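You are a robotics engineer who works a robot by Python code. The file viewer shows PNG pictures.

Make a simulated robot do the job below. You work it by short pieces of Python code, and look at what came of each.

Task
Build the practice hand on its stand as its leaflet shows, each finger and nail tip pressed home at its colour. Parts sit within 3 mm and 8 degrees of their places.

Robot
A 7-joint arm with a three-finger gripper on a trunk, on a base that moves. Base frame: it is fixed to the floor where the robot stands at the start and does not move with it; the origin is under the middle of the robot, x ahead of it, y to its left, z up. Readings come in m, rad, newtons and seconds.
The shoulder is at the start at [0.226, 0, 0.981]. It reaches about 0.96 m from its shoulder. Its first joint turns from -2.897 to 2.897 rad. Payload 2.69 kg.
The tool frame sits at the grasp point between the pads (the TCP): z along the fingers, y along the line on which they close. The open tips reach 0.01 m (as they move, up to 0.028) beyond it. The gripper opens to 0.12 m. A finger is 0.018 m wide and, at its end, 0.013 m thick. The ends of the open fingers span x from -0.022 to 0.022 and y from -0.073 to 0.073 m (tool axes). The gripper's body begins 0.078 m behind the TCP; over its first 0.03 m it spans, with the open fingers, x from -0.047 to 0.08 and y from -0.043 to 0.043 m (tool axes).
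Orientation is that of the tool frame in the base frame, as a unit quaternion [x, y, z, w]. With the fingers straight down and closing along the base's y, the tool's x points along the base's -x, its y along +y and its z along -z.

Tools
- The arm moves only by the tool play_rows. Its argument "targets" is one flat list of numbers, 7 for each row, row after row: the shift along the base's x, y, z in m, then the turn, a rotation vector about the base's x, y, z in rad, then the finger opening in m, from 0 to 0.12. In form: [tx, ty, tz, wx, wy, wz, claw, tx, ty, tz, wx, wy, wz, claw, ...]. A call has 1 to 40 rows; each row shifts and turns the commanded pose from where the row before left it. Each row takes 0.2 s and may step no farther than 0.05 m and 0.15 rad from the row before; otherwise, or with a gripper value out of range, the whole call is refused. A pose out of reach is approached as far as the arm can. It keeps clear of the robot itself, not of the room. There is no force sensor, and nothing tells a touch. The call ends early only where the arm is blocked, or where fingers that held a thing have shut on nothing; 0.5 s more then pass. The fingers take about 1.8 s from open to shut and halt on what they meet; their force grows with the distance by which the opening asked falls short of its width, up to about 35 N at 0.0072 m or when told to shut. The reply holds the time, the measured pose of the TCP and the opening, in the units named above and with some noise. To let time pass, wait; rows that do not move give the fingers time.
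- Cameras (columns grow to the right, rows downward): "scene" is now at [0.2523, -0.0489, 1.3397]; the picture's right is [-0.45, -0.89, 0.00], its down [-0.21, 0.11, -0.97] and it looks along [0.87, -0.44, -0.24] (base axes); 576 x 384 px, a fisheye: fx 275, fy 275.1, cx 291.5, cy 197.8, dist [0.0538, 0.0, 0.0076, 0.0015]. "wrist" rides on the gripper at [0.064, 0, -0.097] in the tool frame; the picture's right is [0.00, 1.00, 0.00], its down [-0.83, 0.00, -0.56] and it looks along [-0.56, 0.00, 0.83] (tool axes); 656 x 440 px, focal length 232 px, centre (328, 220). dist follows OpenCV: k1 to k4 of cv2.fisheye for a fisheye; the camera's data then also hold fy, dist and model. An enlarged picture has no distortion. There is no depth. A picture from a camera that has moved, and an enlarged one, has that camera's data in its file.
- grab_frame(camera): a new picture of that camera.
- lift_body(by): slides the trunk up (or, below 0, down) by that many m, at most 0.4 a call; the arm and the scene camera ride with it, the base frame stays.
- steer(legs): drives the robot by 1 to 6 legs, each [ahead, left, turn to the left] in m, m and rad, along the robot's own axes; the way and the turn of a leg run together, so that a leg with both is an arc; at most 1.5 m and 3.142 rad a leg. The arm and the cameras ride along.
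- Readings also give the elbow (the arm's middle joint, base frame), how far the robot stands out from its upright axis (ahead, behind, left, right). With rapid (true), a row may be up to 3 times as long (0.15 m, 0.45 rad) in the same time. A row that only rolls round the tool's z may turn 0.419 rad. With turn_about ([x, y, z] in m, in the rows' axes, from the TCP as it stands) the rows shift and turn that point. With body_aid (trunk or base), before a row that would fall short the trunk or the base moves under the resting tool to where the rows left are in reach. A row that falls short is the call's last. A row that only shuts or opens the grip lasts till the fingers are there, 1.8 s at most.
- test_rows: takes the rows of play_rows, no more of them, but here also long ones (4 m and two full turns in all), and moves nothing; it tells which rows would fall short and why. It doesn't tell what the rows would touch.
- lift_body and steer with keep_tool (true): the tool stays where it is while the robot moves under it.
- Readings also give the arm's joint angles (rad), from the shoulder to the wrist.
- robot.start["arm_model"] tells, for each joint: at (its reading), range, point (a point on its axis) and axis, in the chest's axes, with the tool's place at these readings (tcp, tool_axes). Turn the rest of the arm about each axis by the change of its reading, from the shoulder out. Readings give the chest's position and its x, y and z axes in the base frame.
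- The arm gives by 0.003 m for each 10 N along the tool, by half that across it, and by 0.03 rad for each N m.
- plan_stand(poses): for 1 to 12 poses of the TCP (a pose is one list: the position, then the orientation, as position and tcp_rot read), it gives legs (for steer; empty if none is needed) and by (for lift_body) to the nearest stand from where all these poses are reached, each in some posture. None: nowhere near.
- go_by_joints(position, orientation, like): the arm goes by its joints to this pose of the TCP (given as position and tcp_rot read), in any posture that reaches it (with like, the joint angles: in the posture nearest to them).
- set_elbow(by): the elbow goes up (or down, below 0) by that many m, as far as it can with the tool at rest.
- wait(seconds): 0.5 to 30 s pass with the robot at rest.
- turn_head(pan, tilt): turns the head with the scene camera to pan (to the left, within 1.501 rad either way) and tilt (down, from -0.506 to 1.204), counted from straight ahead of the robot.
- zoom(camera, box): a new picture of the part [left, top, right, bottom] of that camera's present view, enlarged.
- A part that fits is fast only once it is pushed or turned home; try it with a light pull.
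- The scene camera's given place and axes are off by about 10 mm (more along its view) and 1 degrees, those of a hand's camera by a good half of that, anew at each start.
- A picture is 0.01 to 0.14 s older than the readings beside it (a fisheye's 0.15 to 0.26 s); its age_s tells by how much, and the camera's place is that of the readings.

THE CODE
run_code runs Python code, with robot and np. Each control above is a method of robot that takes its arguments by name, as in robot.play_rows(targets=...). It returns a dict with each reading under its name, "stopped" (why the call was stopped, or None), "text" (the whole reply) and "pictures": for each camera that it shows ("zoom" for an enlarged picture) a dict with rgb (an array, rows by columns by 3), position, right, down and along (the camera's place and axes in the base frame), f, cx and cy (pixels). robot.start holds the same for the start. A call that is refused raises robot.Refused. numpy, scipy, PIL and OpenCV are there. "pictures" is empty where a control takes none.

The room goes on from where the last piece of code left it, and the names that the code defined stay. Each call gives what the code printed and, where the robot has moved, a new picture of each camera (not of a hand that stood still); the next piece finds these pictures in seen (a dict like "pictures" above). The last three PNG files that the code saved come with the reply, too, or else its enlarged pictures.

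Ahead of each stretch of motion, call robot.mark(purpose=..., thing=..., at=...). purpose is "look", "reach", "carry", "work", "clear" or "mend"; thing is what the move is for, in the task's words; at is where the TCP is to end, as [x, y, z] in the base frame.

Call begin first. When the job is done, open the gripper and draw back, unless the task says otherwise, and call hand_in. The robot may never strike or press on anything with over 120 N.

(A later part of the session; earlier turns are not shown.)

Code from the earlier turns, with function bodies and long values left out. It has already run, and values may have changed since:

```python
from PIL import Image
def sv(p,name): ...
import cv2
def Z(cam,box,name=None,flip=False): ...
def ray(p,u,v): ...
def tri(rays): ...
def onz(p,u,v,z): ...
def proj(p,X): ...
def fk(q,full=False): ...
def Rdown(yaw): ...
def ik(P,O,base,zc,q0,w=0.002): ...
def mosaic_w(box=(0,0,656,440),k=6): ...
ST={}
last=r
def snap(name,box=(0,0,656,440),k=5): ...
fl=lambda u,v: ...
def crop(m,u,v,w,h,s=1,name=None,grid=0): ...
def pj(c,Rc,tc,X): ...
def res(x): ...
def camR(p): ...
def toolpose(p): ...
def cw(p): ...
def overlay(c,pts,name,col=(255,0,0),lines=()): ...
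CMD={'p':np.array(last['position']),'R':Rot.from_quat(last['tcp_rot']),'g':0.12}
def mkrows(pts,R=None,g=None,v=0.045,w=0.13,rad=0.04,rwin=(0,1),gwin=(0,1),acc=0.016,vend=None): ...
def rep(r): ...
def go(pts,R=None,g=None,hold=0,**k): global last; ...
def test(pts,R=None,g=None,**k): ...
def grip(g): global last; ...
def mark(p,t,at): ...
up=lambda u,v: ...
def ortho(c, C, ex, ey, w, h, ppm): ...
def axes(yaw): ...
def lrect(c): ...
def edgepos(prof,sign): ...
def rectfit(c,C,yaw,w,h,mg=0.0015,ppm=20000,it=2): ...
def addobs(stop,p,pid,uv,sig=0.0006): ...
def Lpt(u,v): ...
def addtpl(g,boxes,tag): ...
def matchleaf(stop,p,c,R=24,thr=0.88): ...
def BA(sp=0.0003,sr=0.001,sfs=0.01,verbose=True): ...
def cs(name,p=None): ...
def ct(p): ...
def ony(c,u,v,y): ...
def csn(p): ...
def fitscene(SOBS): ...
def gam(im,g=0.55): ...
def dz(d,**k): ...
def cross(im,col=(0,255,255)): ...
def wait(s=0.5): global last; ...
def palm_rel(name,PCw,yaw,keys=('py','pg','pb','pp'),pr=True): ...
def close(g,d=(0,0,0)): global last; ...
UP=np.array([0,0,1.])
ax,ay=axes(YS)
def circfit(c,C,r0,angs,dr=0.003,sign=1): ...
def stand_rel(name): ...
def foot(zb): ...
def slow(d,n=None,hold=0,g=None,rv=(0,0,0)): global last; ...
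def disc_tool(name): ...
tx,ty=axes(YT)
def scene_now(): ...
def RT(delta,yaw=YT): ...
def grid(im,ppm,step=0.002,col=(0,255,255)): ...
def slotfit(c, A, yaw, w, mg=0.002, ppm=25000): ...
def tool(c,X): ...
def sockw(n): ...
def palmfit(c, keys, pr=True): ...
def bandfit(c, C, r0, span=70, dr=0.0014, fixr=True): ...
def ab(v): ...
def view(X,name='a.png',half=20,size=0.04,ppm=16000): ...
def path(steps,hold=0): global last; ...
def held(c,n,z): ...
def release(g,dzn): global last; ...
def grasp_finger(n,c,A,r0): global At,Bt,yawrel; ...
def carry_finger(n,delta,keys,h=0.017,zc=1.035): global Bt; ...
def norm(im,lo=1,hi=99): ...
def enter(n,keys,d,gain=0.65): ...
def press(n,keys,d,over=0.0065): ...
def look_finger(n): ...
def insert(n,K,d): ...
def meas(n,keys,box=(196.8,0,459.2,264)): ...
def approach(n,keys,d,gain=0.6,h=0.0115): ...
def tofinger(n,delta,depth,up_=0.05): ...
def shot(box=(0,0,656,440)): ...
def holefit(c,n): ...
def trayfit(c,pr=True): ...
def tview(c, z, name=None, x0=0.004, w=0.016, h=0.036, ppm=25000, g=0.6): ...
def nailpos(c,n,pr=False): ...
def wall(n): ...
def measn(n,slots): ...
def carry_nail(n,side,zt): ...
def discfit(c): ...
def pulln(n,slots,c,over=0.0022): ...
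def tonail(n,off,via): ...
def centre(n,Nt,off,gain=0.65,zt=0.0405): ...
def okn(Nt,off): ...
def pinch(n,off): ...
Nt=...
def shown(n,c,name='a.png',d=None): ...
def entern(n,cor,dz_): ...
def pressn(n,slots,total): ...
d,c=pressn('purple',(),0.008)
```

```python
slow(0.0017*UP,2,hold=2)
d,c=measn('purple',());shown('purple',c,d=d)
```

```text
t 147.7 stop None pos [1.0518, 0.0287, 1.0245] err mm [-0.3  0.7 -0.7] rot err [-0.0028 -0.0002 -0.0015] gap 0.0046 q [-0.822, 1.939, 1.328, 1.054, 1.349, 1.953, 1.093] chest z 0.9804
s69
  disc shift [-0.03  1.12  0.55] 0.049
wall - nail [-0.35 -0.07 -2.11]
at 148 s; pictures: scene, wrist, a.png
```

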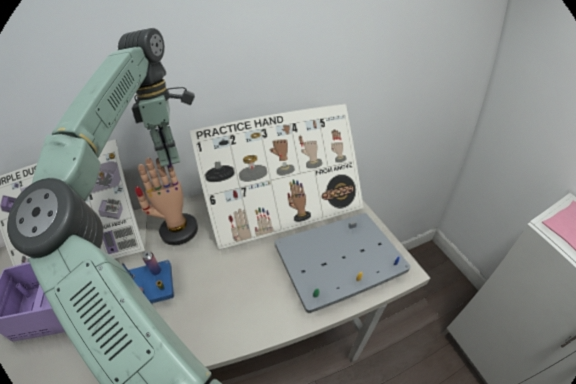

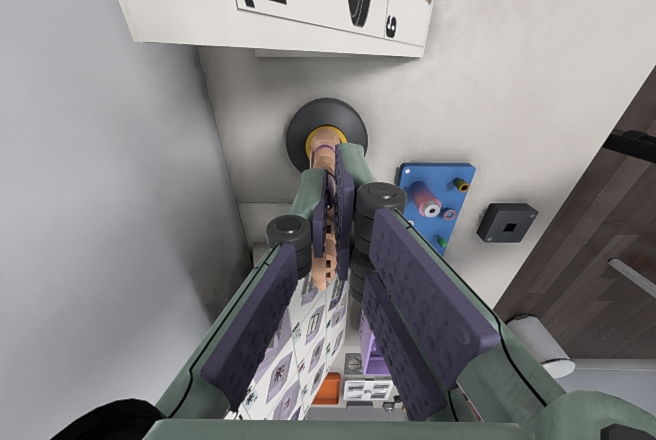

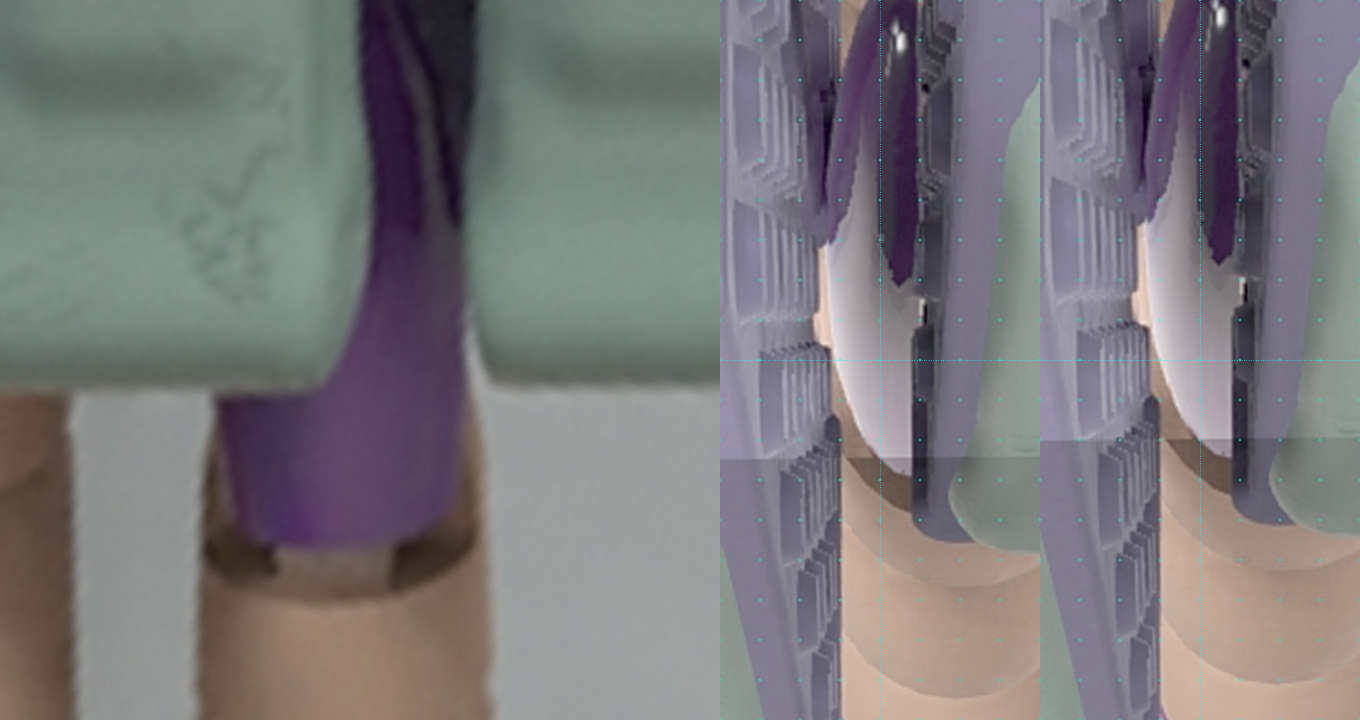

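```python
mark('work','purple nail tip',CMD['p']+0.0075*UP)
slow(0.0075*UP-0.0002*ax,3,hold=2)
d,c=measn('purple',());shown('purple',c,d=d)
cc=ct(ST['s69'])
Image.fromarray(np.hstack([tview(cs('s67'),0.027,x0=0.004,w=0.036,h=0.036,ppm=20000),view(wall('blue')+0.004*UP+0.008*ay,None,size=0.036,ppm=20000)])).save('b.png')
```

```text
t 148.8 stop None pos [1.0527, 0.0279, 1.0331] err mm [ 0.8 -0.1  0.4] rot err [-0.0013 -0.0015 -0.0043] gap 0.0046 q [-0.812, 1.953, 1.326, 1.03, 1.349, 1.963, 1.103] chest z 0.9804
s70
  disc shift [-0.8  -0.4  -0.52] 0.036
wall - nail [ -0.34   0.15 -11.31]
at 149 s; pictures: scene, wrist, a.png, b.png
```

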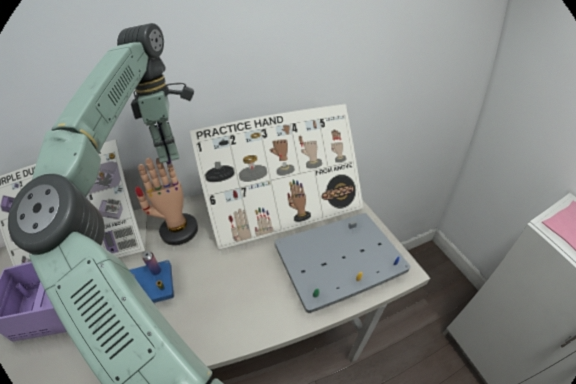

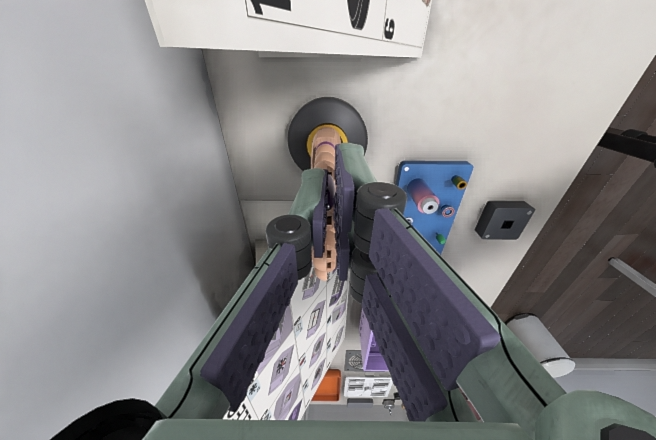

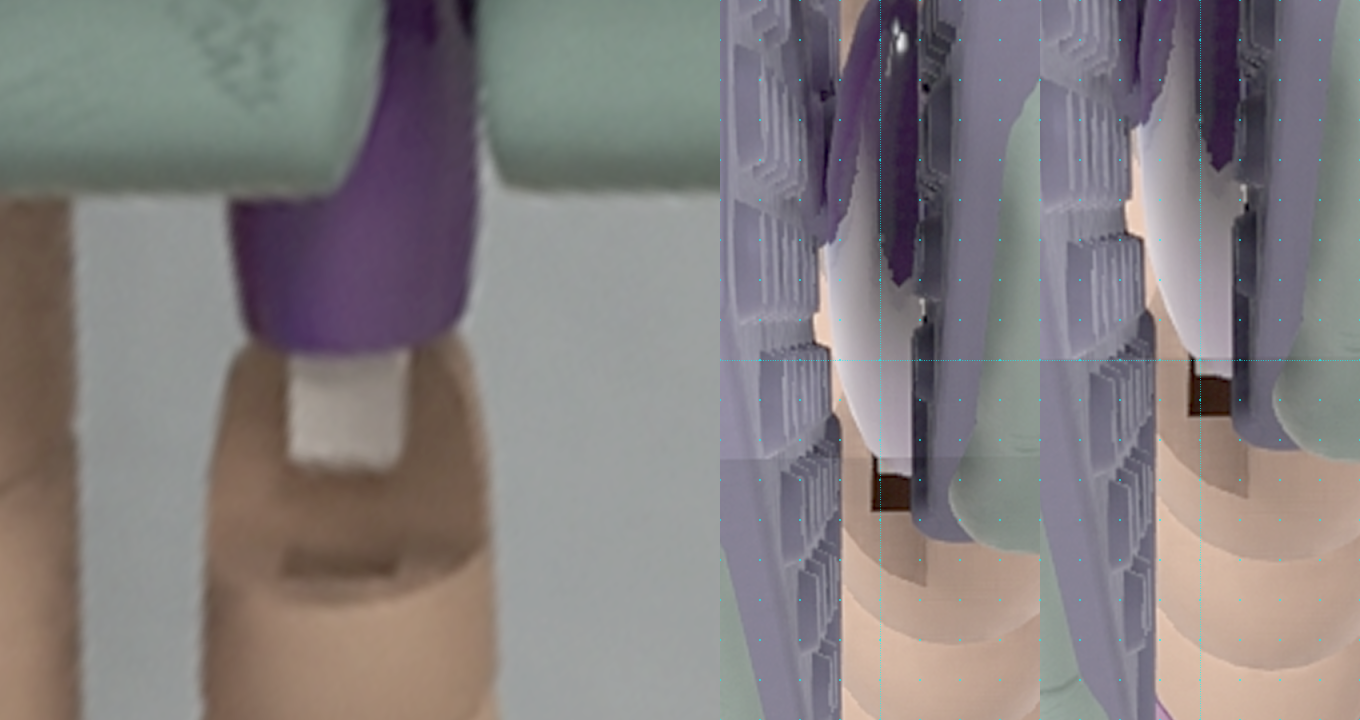

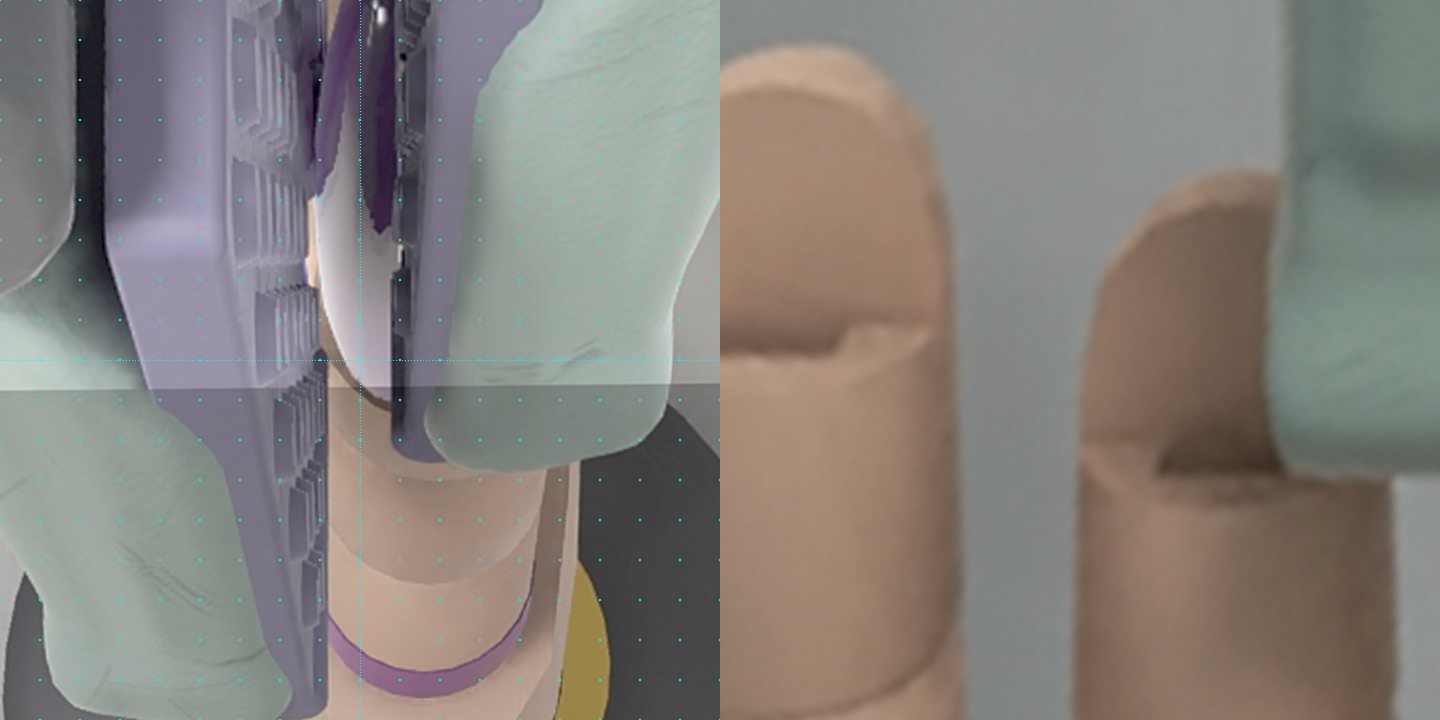

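```python
slow(0.00015*ay-0.0082*UP,5,hold=1)
d,c=measn('purple',())
if d[2]>-0.0052:
    d,c=pressn('purple',(),CMD['p'][2]-1.0135)
else: shown('purple',c,d=d)
```

```text
t 150.1 stop None pos [1.0519, 0.0294, 1.0267] err mm [0.1 1.2 2.2] rot err [-0.0011 -0.0043 -0.0043] gap 0.0046 q [-0.822, 1.944, 1.326, 1.051, 1.349, 1.953, 1.094] chest z 0.9805
s71
  disc shift [-0.58 -0.26 -0.54] 0.044
wall - nail [-0.11 -0.3  -5.17]
t 151.6 stop None pos [1.0514, 0.0279, 1.0202] err mm [-0.4 -0.3  6.7] rot err [ 0.0035 -0.0082 -0.0015] gap 0.0046 q [-0.829, 1.934, 1.328, 1.072, 1.354, 1.941, 1.086] chest z 0.9799
s72
  disc shift [ 1.62  0.1  -0.91] 0.043
wall - nail [ 0.06 -0.26  0.82]
t 152.7 stop None pos [1.0518, 0.0282, 1.0206] err mm [-0.   0.  -2.2] rot err [ 0.0015 -0.0013 -0.0015] gap 0.0046 q [-0.826, 1.936, 1.33, 1.061, 1.349, 1.948, 1.091] chest z 0.981
s73
  disc shift [ 1.31 -0.36 -0.21] 0.043
wall - nail [ 0.37 -0.22  0.64]
at 153 s; pictures: scene, wrist, b.png, a.png
```

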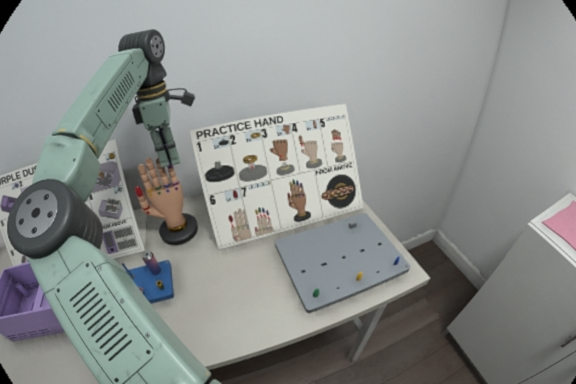

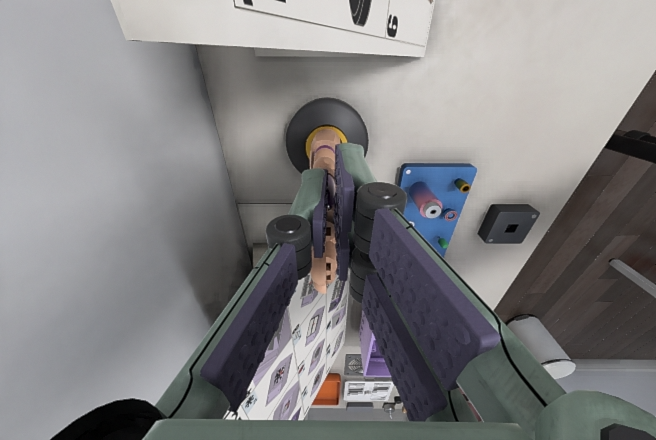

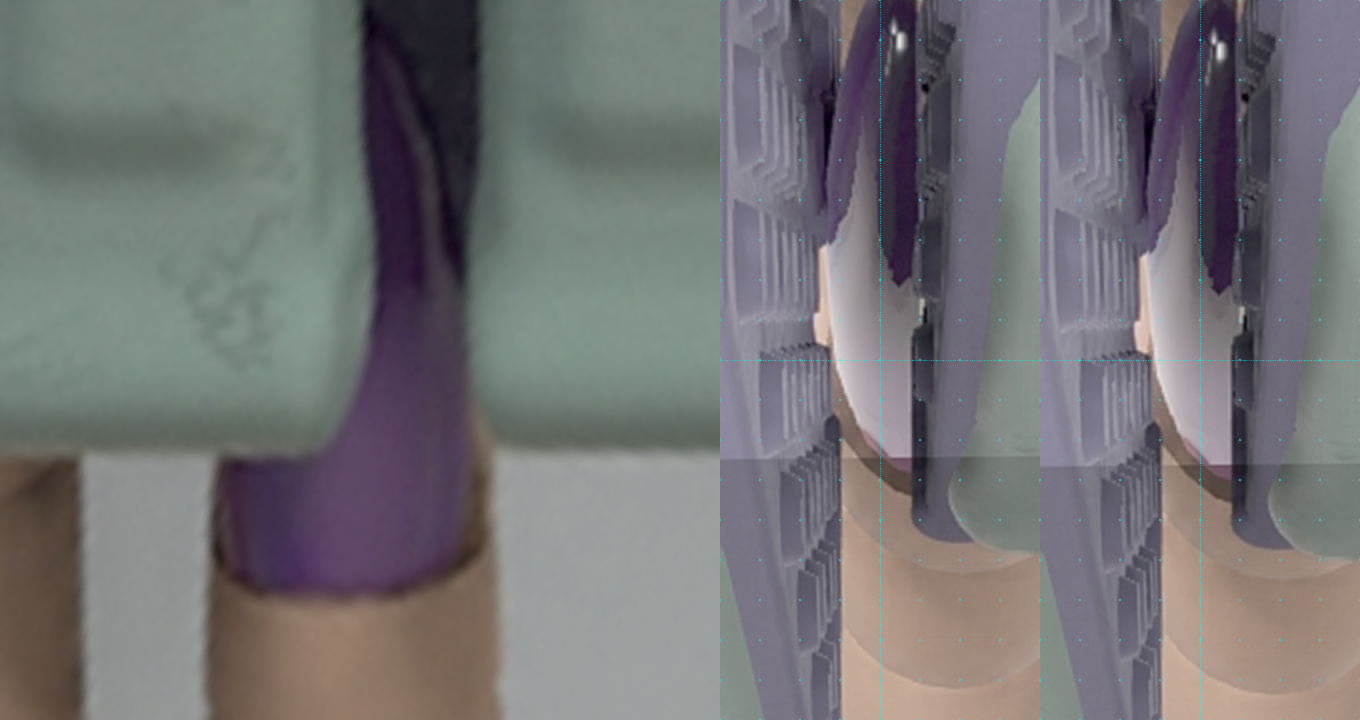

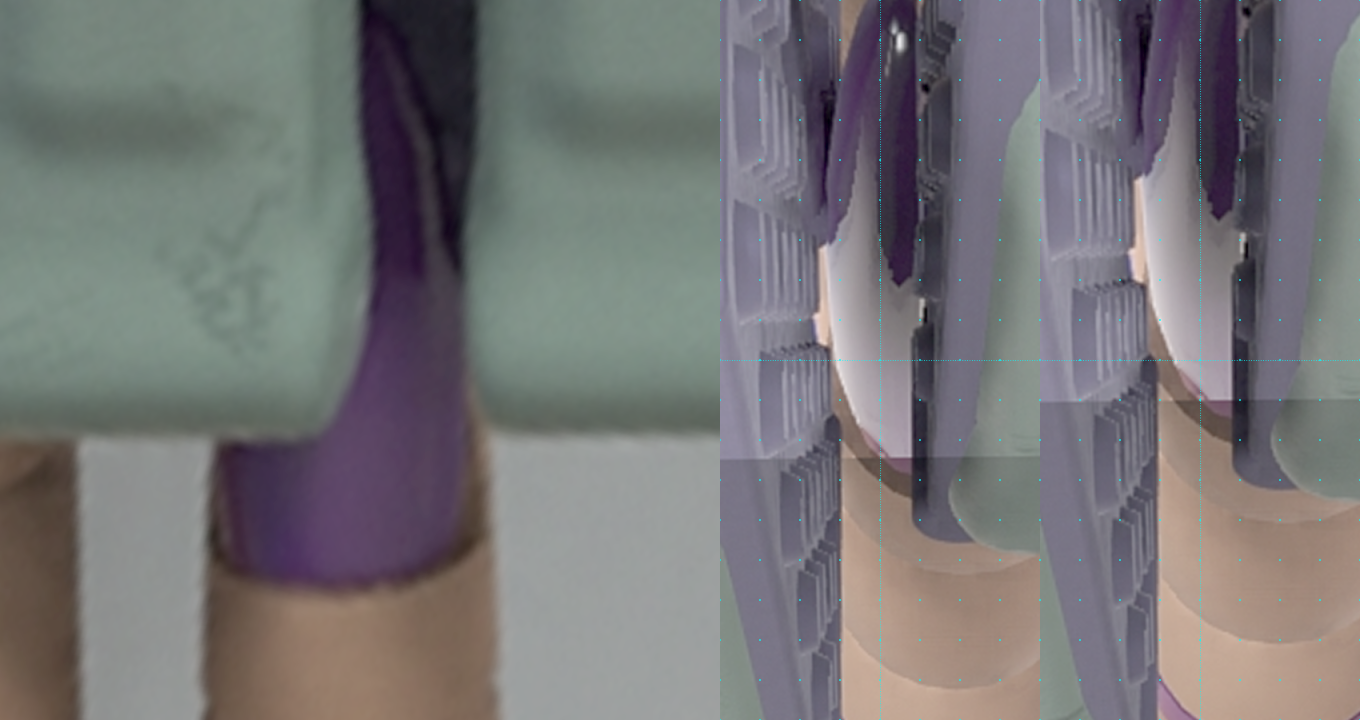

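```python
slow(0.0013*UP,2,hold=2)
d,c=measn('purple',());shown('purple',c,d=d)
```

```text
t 153.6 stop None pos [1.0528, 0.0294, 1.0225] err mm [ 1.   1.2 -1.6] rot err [-0.0015  0.0013 -0.0015] gap 0.0046 q [-0.824, 1.939, 1.328, 1.056, 1.349, 1.951, 1.093] chest z 0.981
s74
  disc shift [ 0.61  0.52 -0.57] 0.045
wall - nail [-0.16 -0.25 -0.89]
at 154 s; pictures: scene, wrist, a.png
```

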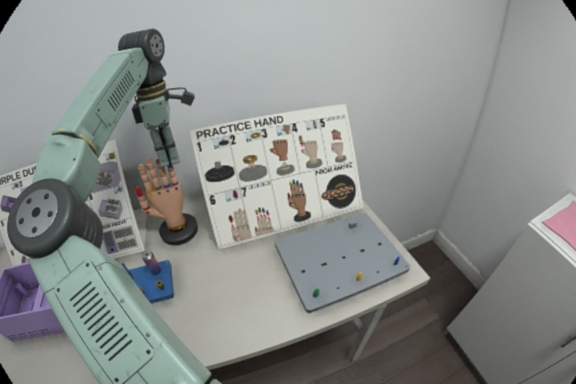

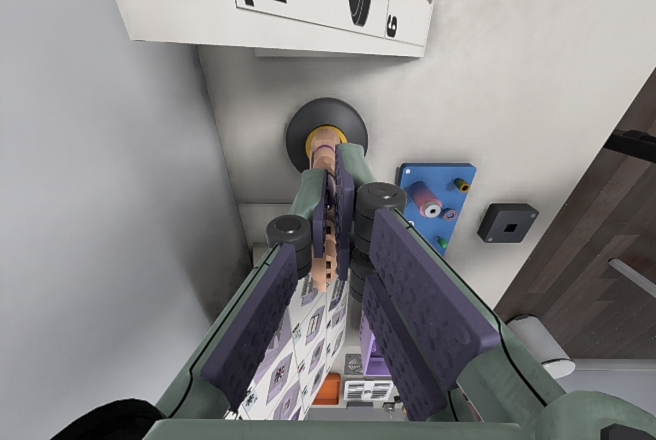

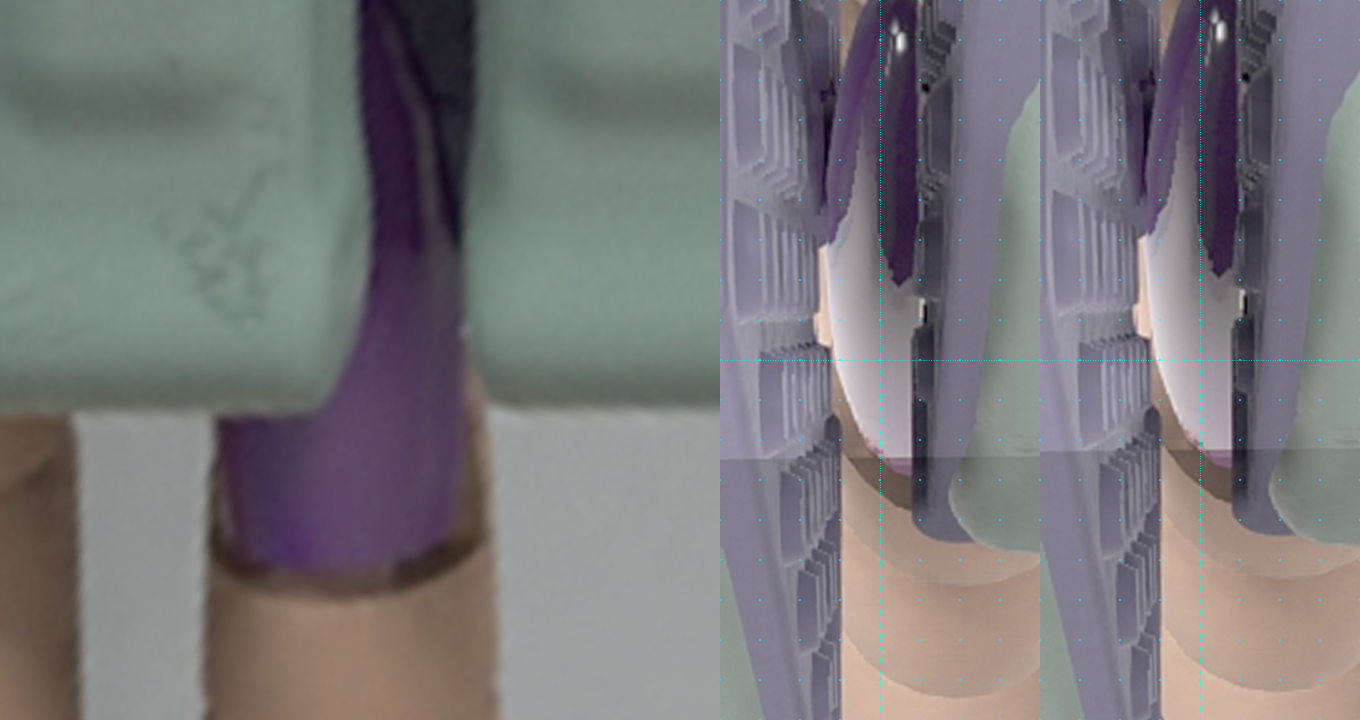

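```python
mark('work','purple nail tip',[CMD['p'][0],CMD['p'][1],1.0205])
slow([0,0,1.0315-CMD['p'][2]]-0.0002*ay,3,hold=1)
d,c=measn('purple',())
cor=0.5*((d@ay)-0.0001)*ay
slow(cor+[0,0,1.0240-CMD['p'][2]],5,hold=1)
d,c=measn('purple',())
if d[2]>-0.0052:
    slow([0,0,1.0135-CMD['p'][2]],5,hold=2);d,c=measn('purple',());shown('purple',c,'b.png',d=d)
    if d[2]>0.0003:
        slow([0,0,1.0217-CMD['p'][2]],3,hold=2);d,c=measn('purple',())
shown('purple',c,d=d)
```

```text
t 154.6 stop None pos [1.0531, 0.0284, 1.0322] err mm [1.2 0.4 0.7] rot err [ 0.0002 -0.0028 -0.0015] gap 0.0046 q [-0.813, 1.951, 1.326, 1.035, 1.347, 1.962, 1.1] chest z 0.9811
s75
  disc shift [ 0.55 -1.68 -1.22] 0.03
wall - nail [-0.07  0.52 -9.88]
t 155.9 stop None pos [1.0523, 0.0282, 1.0265] err mm [0.5 0.  2.5] rot err [-0.0011 -0.0043 -0.0015] gap 0.0046 q [-0.822, 1.944, 1.328, 1.054, 1.349, 1.951, 1.093] chest z 0.9813
s76
  disc shift [ 0.39  0.62 -0.54] 0.045
wall - nail [ 0.45 -0.22 -4.77]
t 157.4 stop None pos [1.0505, 0.0277, 1.0214] err mm [-1.3 -0.5  7.9] rot err [ 0.0022 -0.0098 -0.0028] gap 0.0046 q [-0.834, 1.934, 1.328, 1.079, 1.353, 1.937, 1.082] chest z 0.9808
s77
  disc shift [ 0.16 -0.32 -1.21] 0.042
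wall - nail [ 0.48 -0.29  0.86]
t 158.5 stop None pos [1.051, 0.0281, 1.0219] err mm [-0.8 -0.1  0.2] rot err [-0.     -0.     -0.0043] gap 0.0046 q [-0.826, 1.937, 1.33, 1.063, 1.347, 1.95, 1.091] chest z 0.9793
s78
  disc shift [ 0.26  0.81 -0.76] 0.045
wall - nail [ 0.43 -0.4   0.39]
at 159 s; pictures: scene, wrist, b.png, a.png
```

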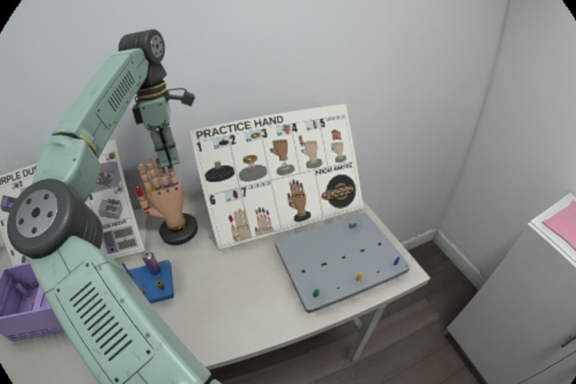

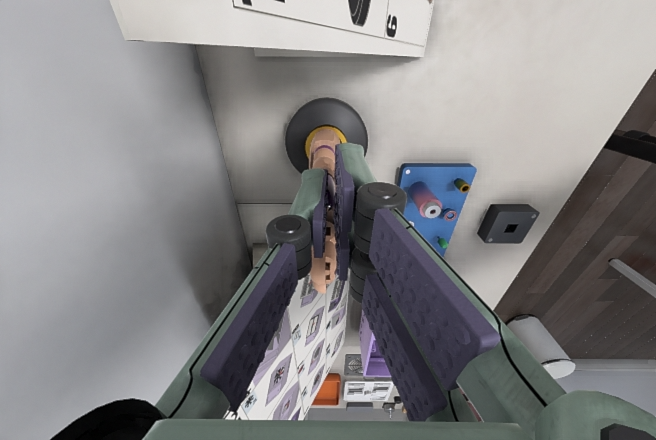

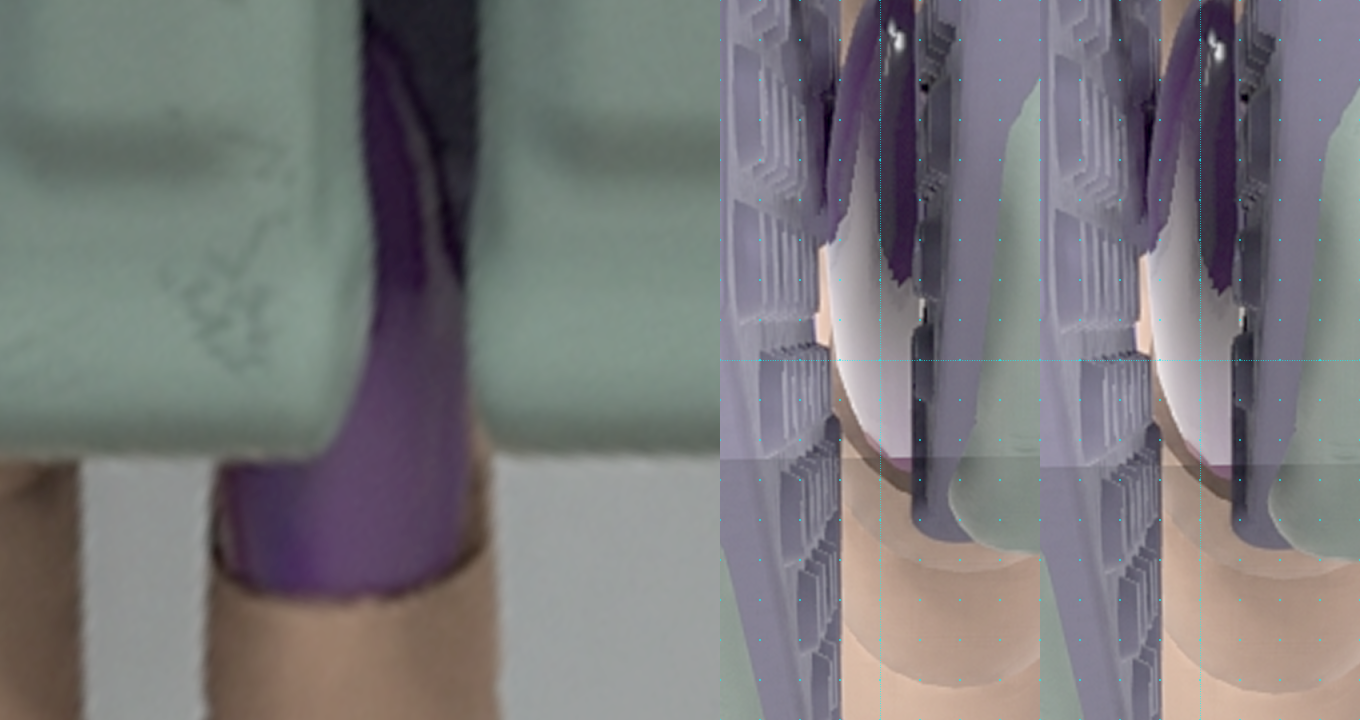

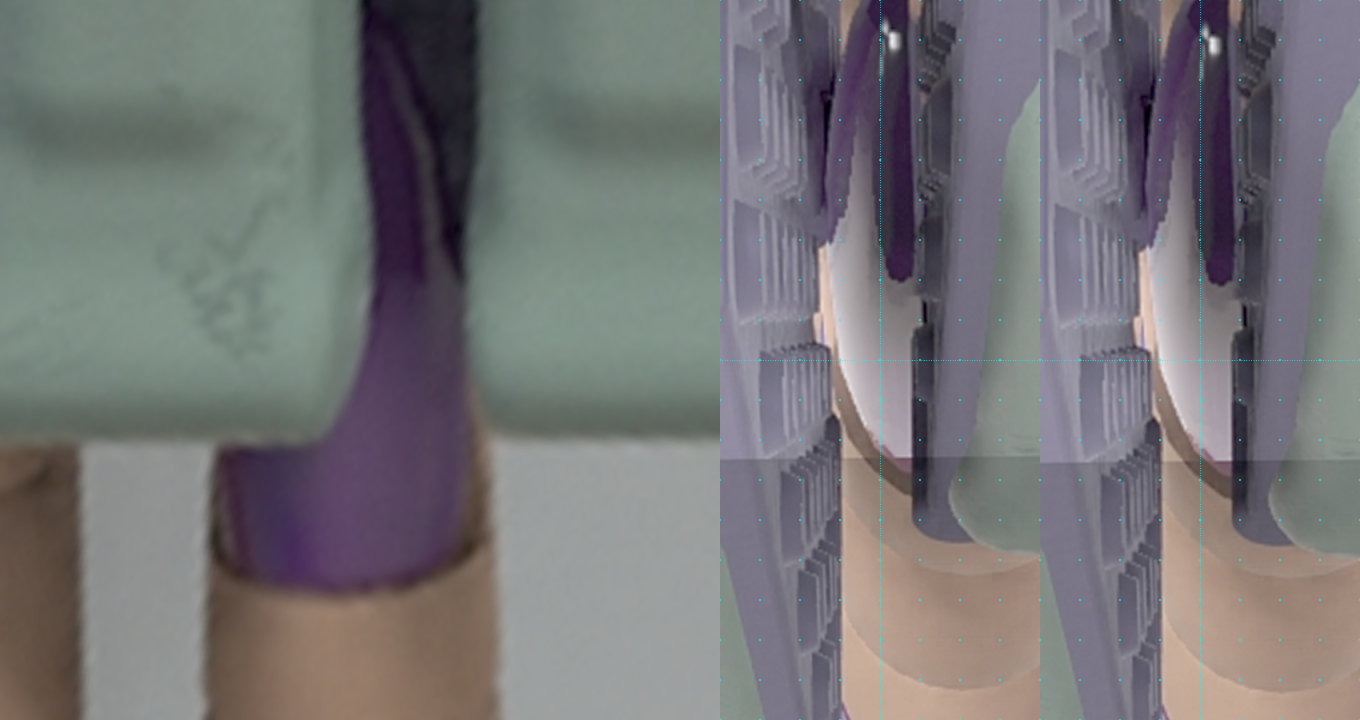

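```python
mark('clear','purple nail tip',CMD['p']+0.03*UP-0.035*ay)
release(0.014,-0.0012)
i1=view(wall('purple')+0.008*UP,None,size=0.036,ppm=20000);c=shot((131.2,0,524.8,264))
Image.fromarray(np.hstack([i1,tview(c,Nt[2],x0=Nt[0]-0.004,w=0.024,ppm=20000)])).save('b.png')
p=CMD['p']+0.03*UP-0.04*ay
Nt,c=tonail('blue',-0.0055,[p,np.array([0.95,-0.12,p[2]])])
```

```text
t 159.4 stop None pos [1.0509, 0.0286, 1.0211] err mm [-0.9  0.4  0.6] rot err [-0.     -0.     -0.0043] gap 0.0142 q [-0.826, 1.937, 1.33, 1.061, 1.347, 1.948, 1.091] chest z 0.9795
s79
t 163.5 stop None pos [0.8053, -0.4588, 0.8351] err mm [-0.5 -0.1  1.2] rot err [-0.     -0.     -0.0043] gap 0.0142 q [-0.164, 1.824, 1.522, 1.878, 1.314, 1.539, -0.3] chest z 0.9794
s80
  hole green [ 0.89 -0.2   0.  ] 11.4 7.4 5.4 True
  hole yellow [ 0.99 -0.47  0.  ] 10.09 7.48 3.5 True
tray shift [ 0.59 -0.79  0.66] [-0.8 -0.   0.7 -0.   0.8]
nail in tool [-6.91 -2.72 40.29]
at 164 s; pictures: scene, wrist, b.png, a.png
```

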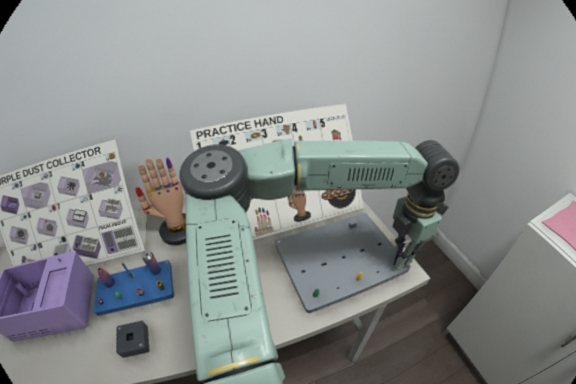

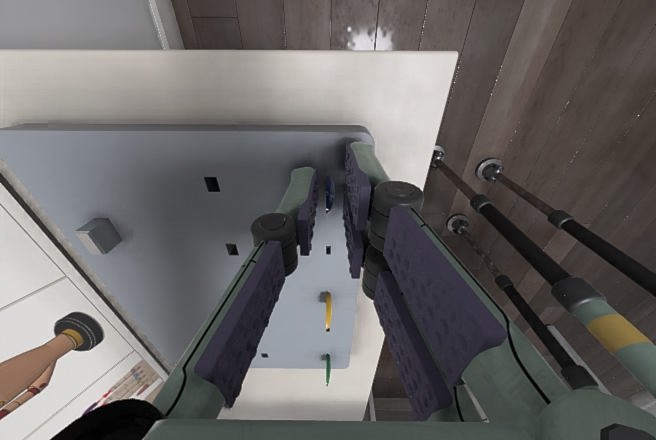

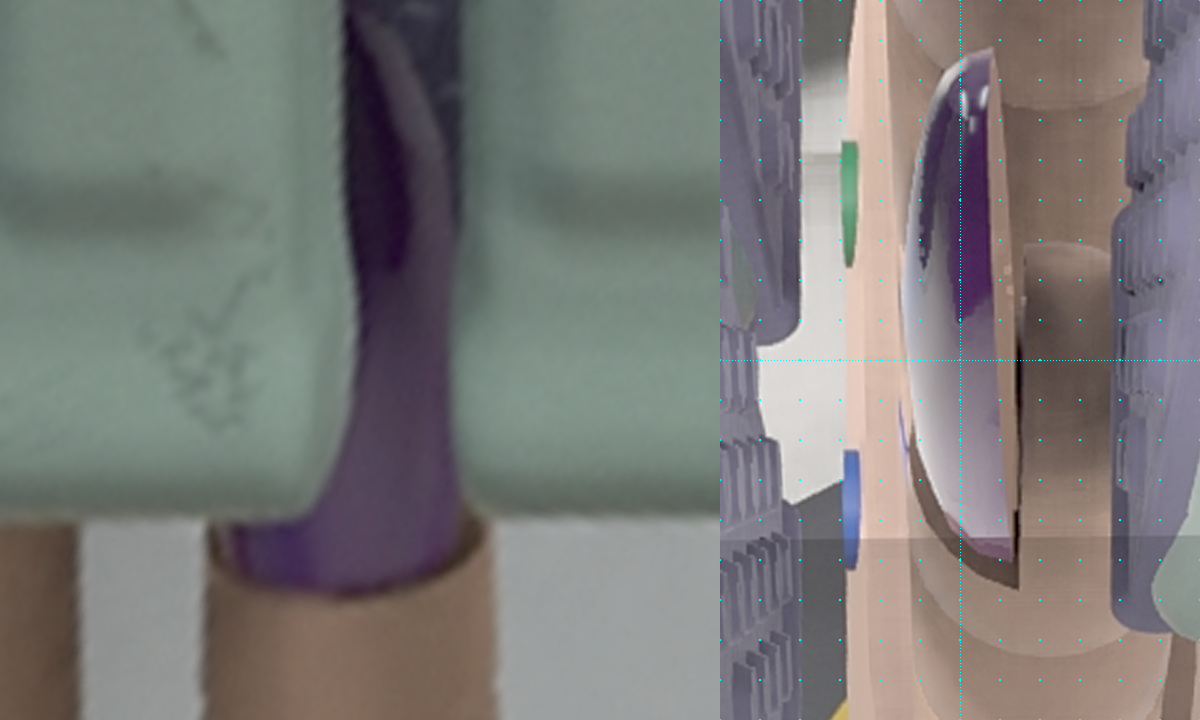

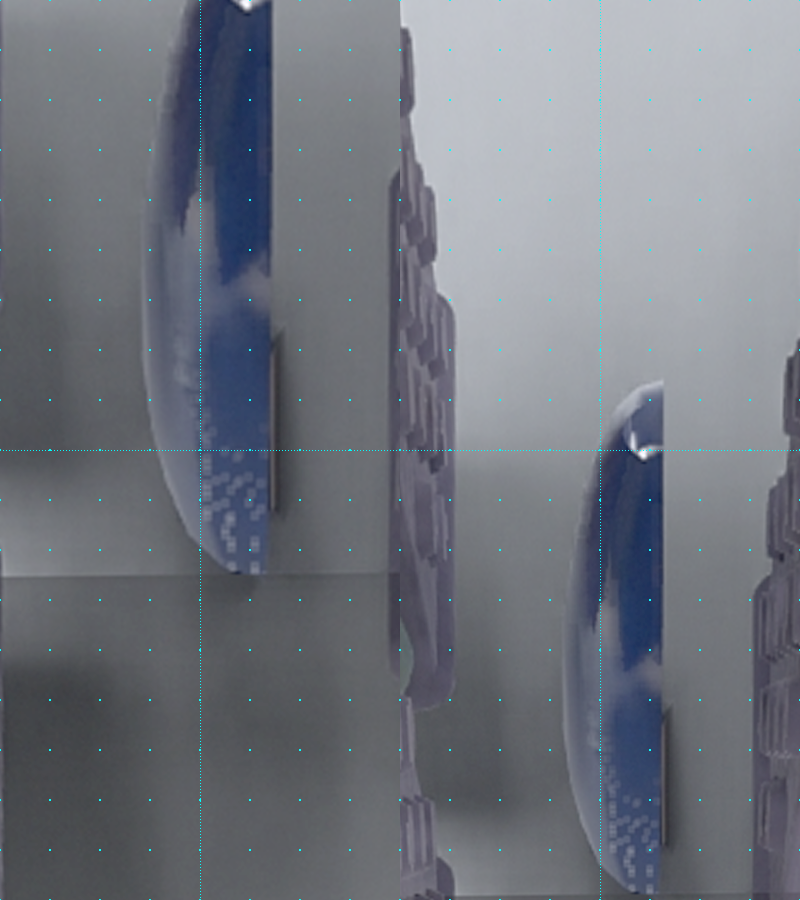

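```python
Nt,c=centre('blue',Nt,-0.0055,zt=0.0409)
if okn(Nt,-0.0055):
    Nt,c=pinch('blue',-0.0055);Image.open('a.png').save('b.png')
    if 0.004<last['finger_gap']<0.0052:
        carry_nail('blue',-0.01,0.032)
        d,c=measn('blue',());shown('blue',c,d=d)
```

```text
t 164.3 stop None pos [0.806, -0.4584, 0.8358] err mm [-0.  -0.4  1.4] rot err [-0.     -0.     -0.0043] gap 0.0109 q [-0.169, 1.826, 1.518, 1.881, 1.312, 1.539, -0.302] chest z 0.9794
s81
tray shift [-0.32 -1.39 -0.05] [-0.1  0.   0.1 -0.  -0.1]
nail in tool [-5.31 -3.16 41.49]
at 164 s; pictures: scene, wrist, 1124_zoom.png, 1125_zoom.png, 1126_zoom.png
```

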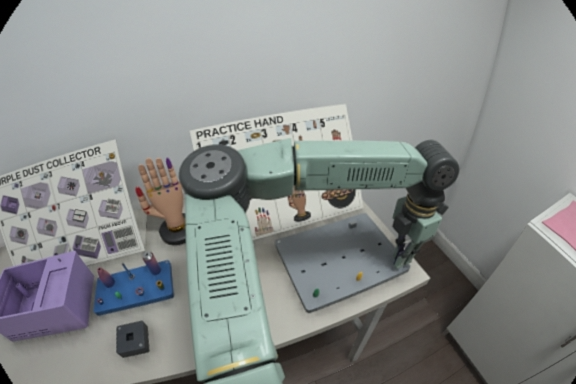

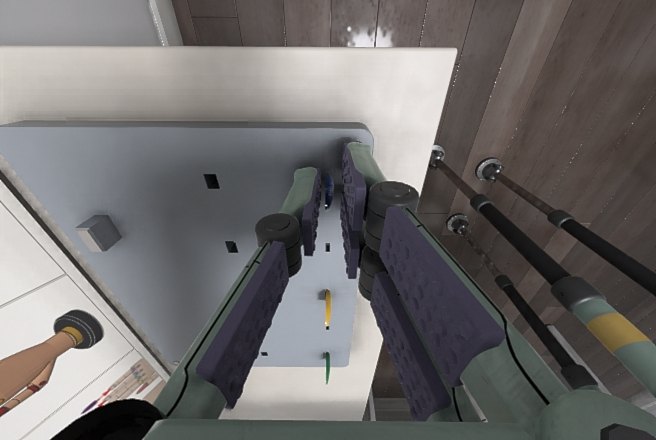

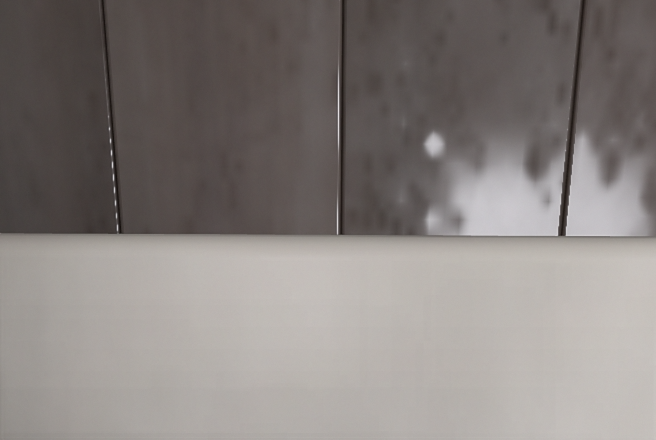

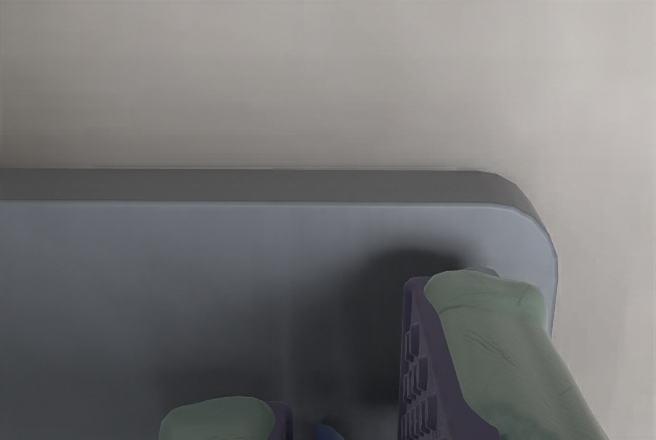

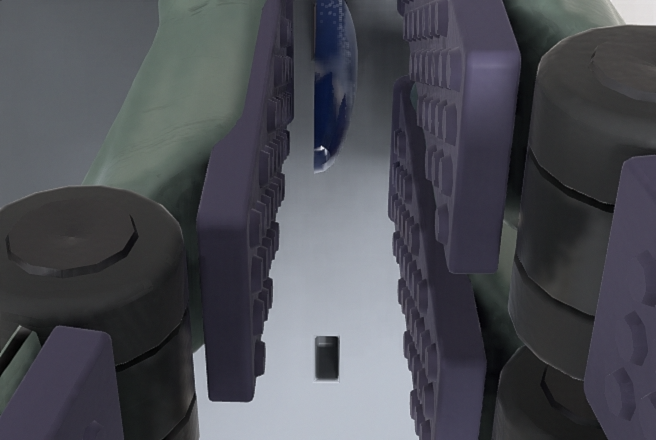

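```python
Nt,c=centre('blue',Nt,-0.0053,gain=0.75,zt=0.0409)
if okn(Nt,-0.0055):
    Nt,c=pinch('blue',-0.0055);Image.open('a.png').save('b.png')
    if 0.004<last['finger_gap']<0.0052:
        carry_nail('blue',-0.01,0.032)
        d,c=measn('blue',());shown('blue',c,d=d)
else: tview(c,Nt[2],'a.png',x0=Nt[0])
```

```text
t 165.0 stop None pos [0.8063, -0.4579, 0.8348] err mm [-0.4 -0.   1. ] rot err [-0.     -0.     -0.0043] gap 0.0109 q [-0.168, 1.824, 1.52, 1.881, 1.314, 1.539, -0.302] chest z 0.9794
s82
tray shift [-0.12  0.03 -0.64] [-1.   0.5  0.8 -0.4 -0.8]
nail in tool [-5.53 -3.14 40.39]
at 165 s; pictures: scene, wrist, a.png
```

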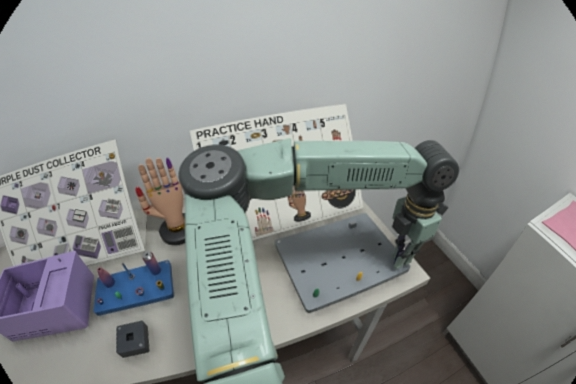

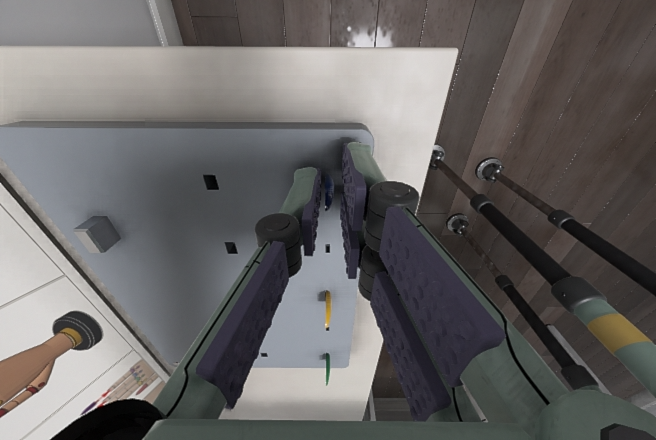

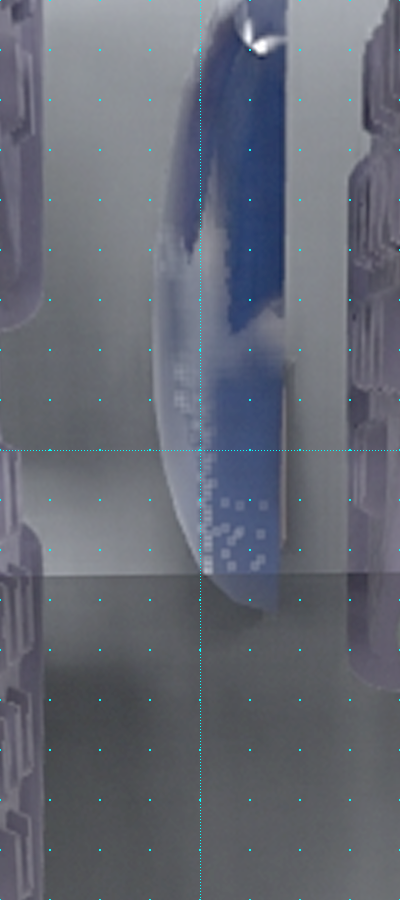

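```python
def pinch(n,off,dd=(0,0,0)):
    close(0.0,dd);c=shot((131.2,0,393.6,264));Nt=nailpos(c,n)
    Image.fromarray(np.hstack([tview(c,Nt[2],x0=Nt[0]),tview(c,Nt[2]-0.029,x0=Nt[0])])).save('b.png');return Nt,c
Nt,c=pinch('blue',-0.0055,0.0008*tx+0.0002*UP)
if 0.004<last['finger_gap']<0.0052 and okn(Nt,-0.0055):
    Nt[1]=-0.0024
    carry_nail('blue',-0.01,0.032)
    d,c=measn('blue',());shown('blue',c,d=d)
```

```text
t 165.9 stop None pos [0.8073, -0.4574, 0.8364] err mm [-0.2  0.3  2.4] rot err [-0.0015  0.0013 -0.0043] gap 0.0043 q [-0.171, 1.824, 1.52, 1.881, 1.314, 1.539, -0.298] chest z 0.9794
s83
tray shift [ 0.15 -0.84 -0.25] [-0.6  0.3  0.5 -0.2 -0.3]
nail in tool [-4.86 -1.93 40.24]
every row is in reach
t 170.4 stop None pos [1.0442, 0.0499, 1.0524] err mm [-0.9  0.6  0.6] rot err [-0.     -0.     -0.0043] gap 0.0043 q [-0.833, 1.995, 1.347, 0.979, 1.316, 1.979, 1.166] chest z 0.9802
s84
  disc shift [ 0.65 -0.25 -0.43] 0.038
wall - nail [  4.28   0.56 -12.77]
at 170 s; pictures: scene, wrist, b.png, a.png
```

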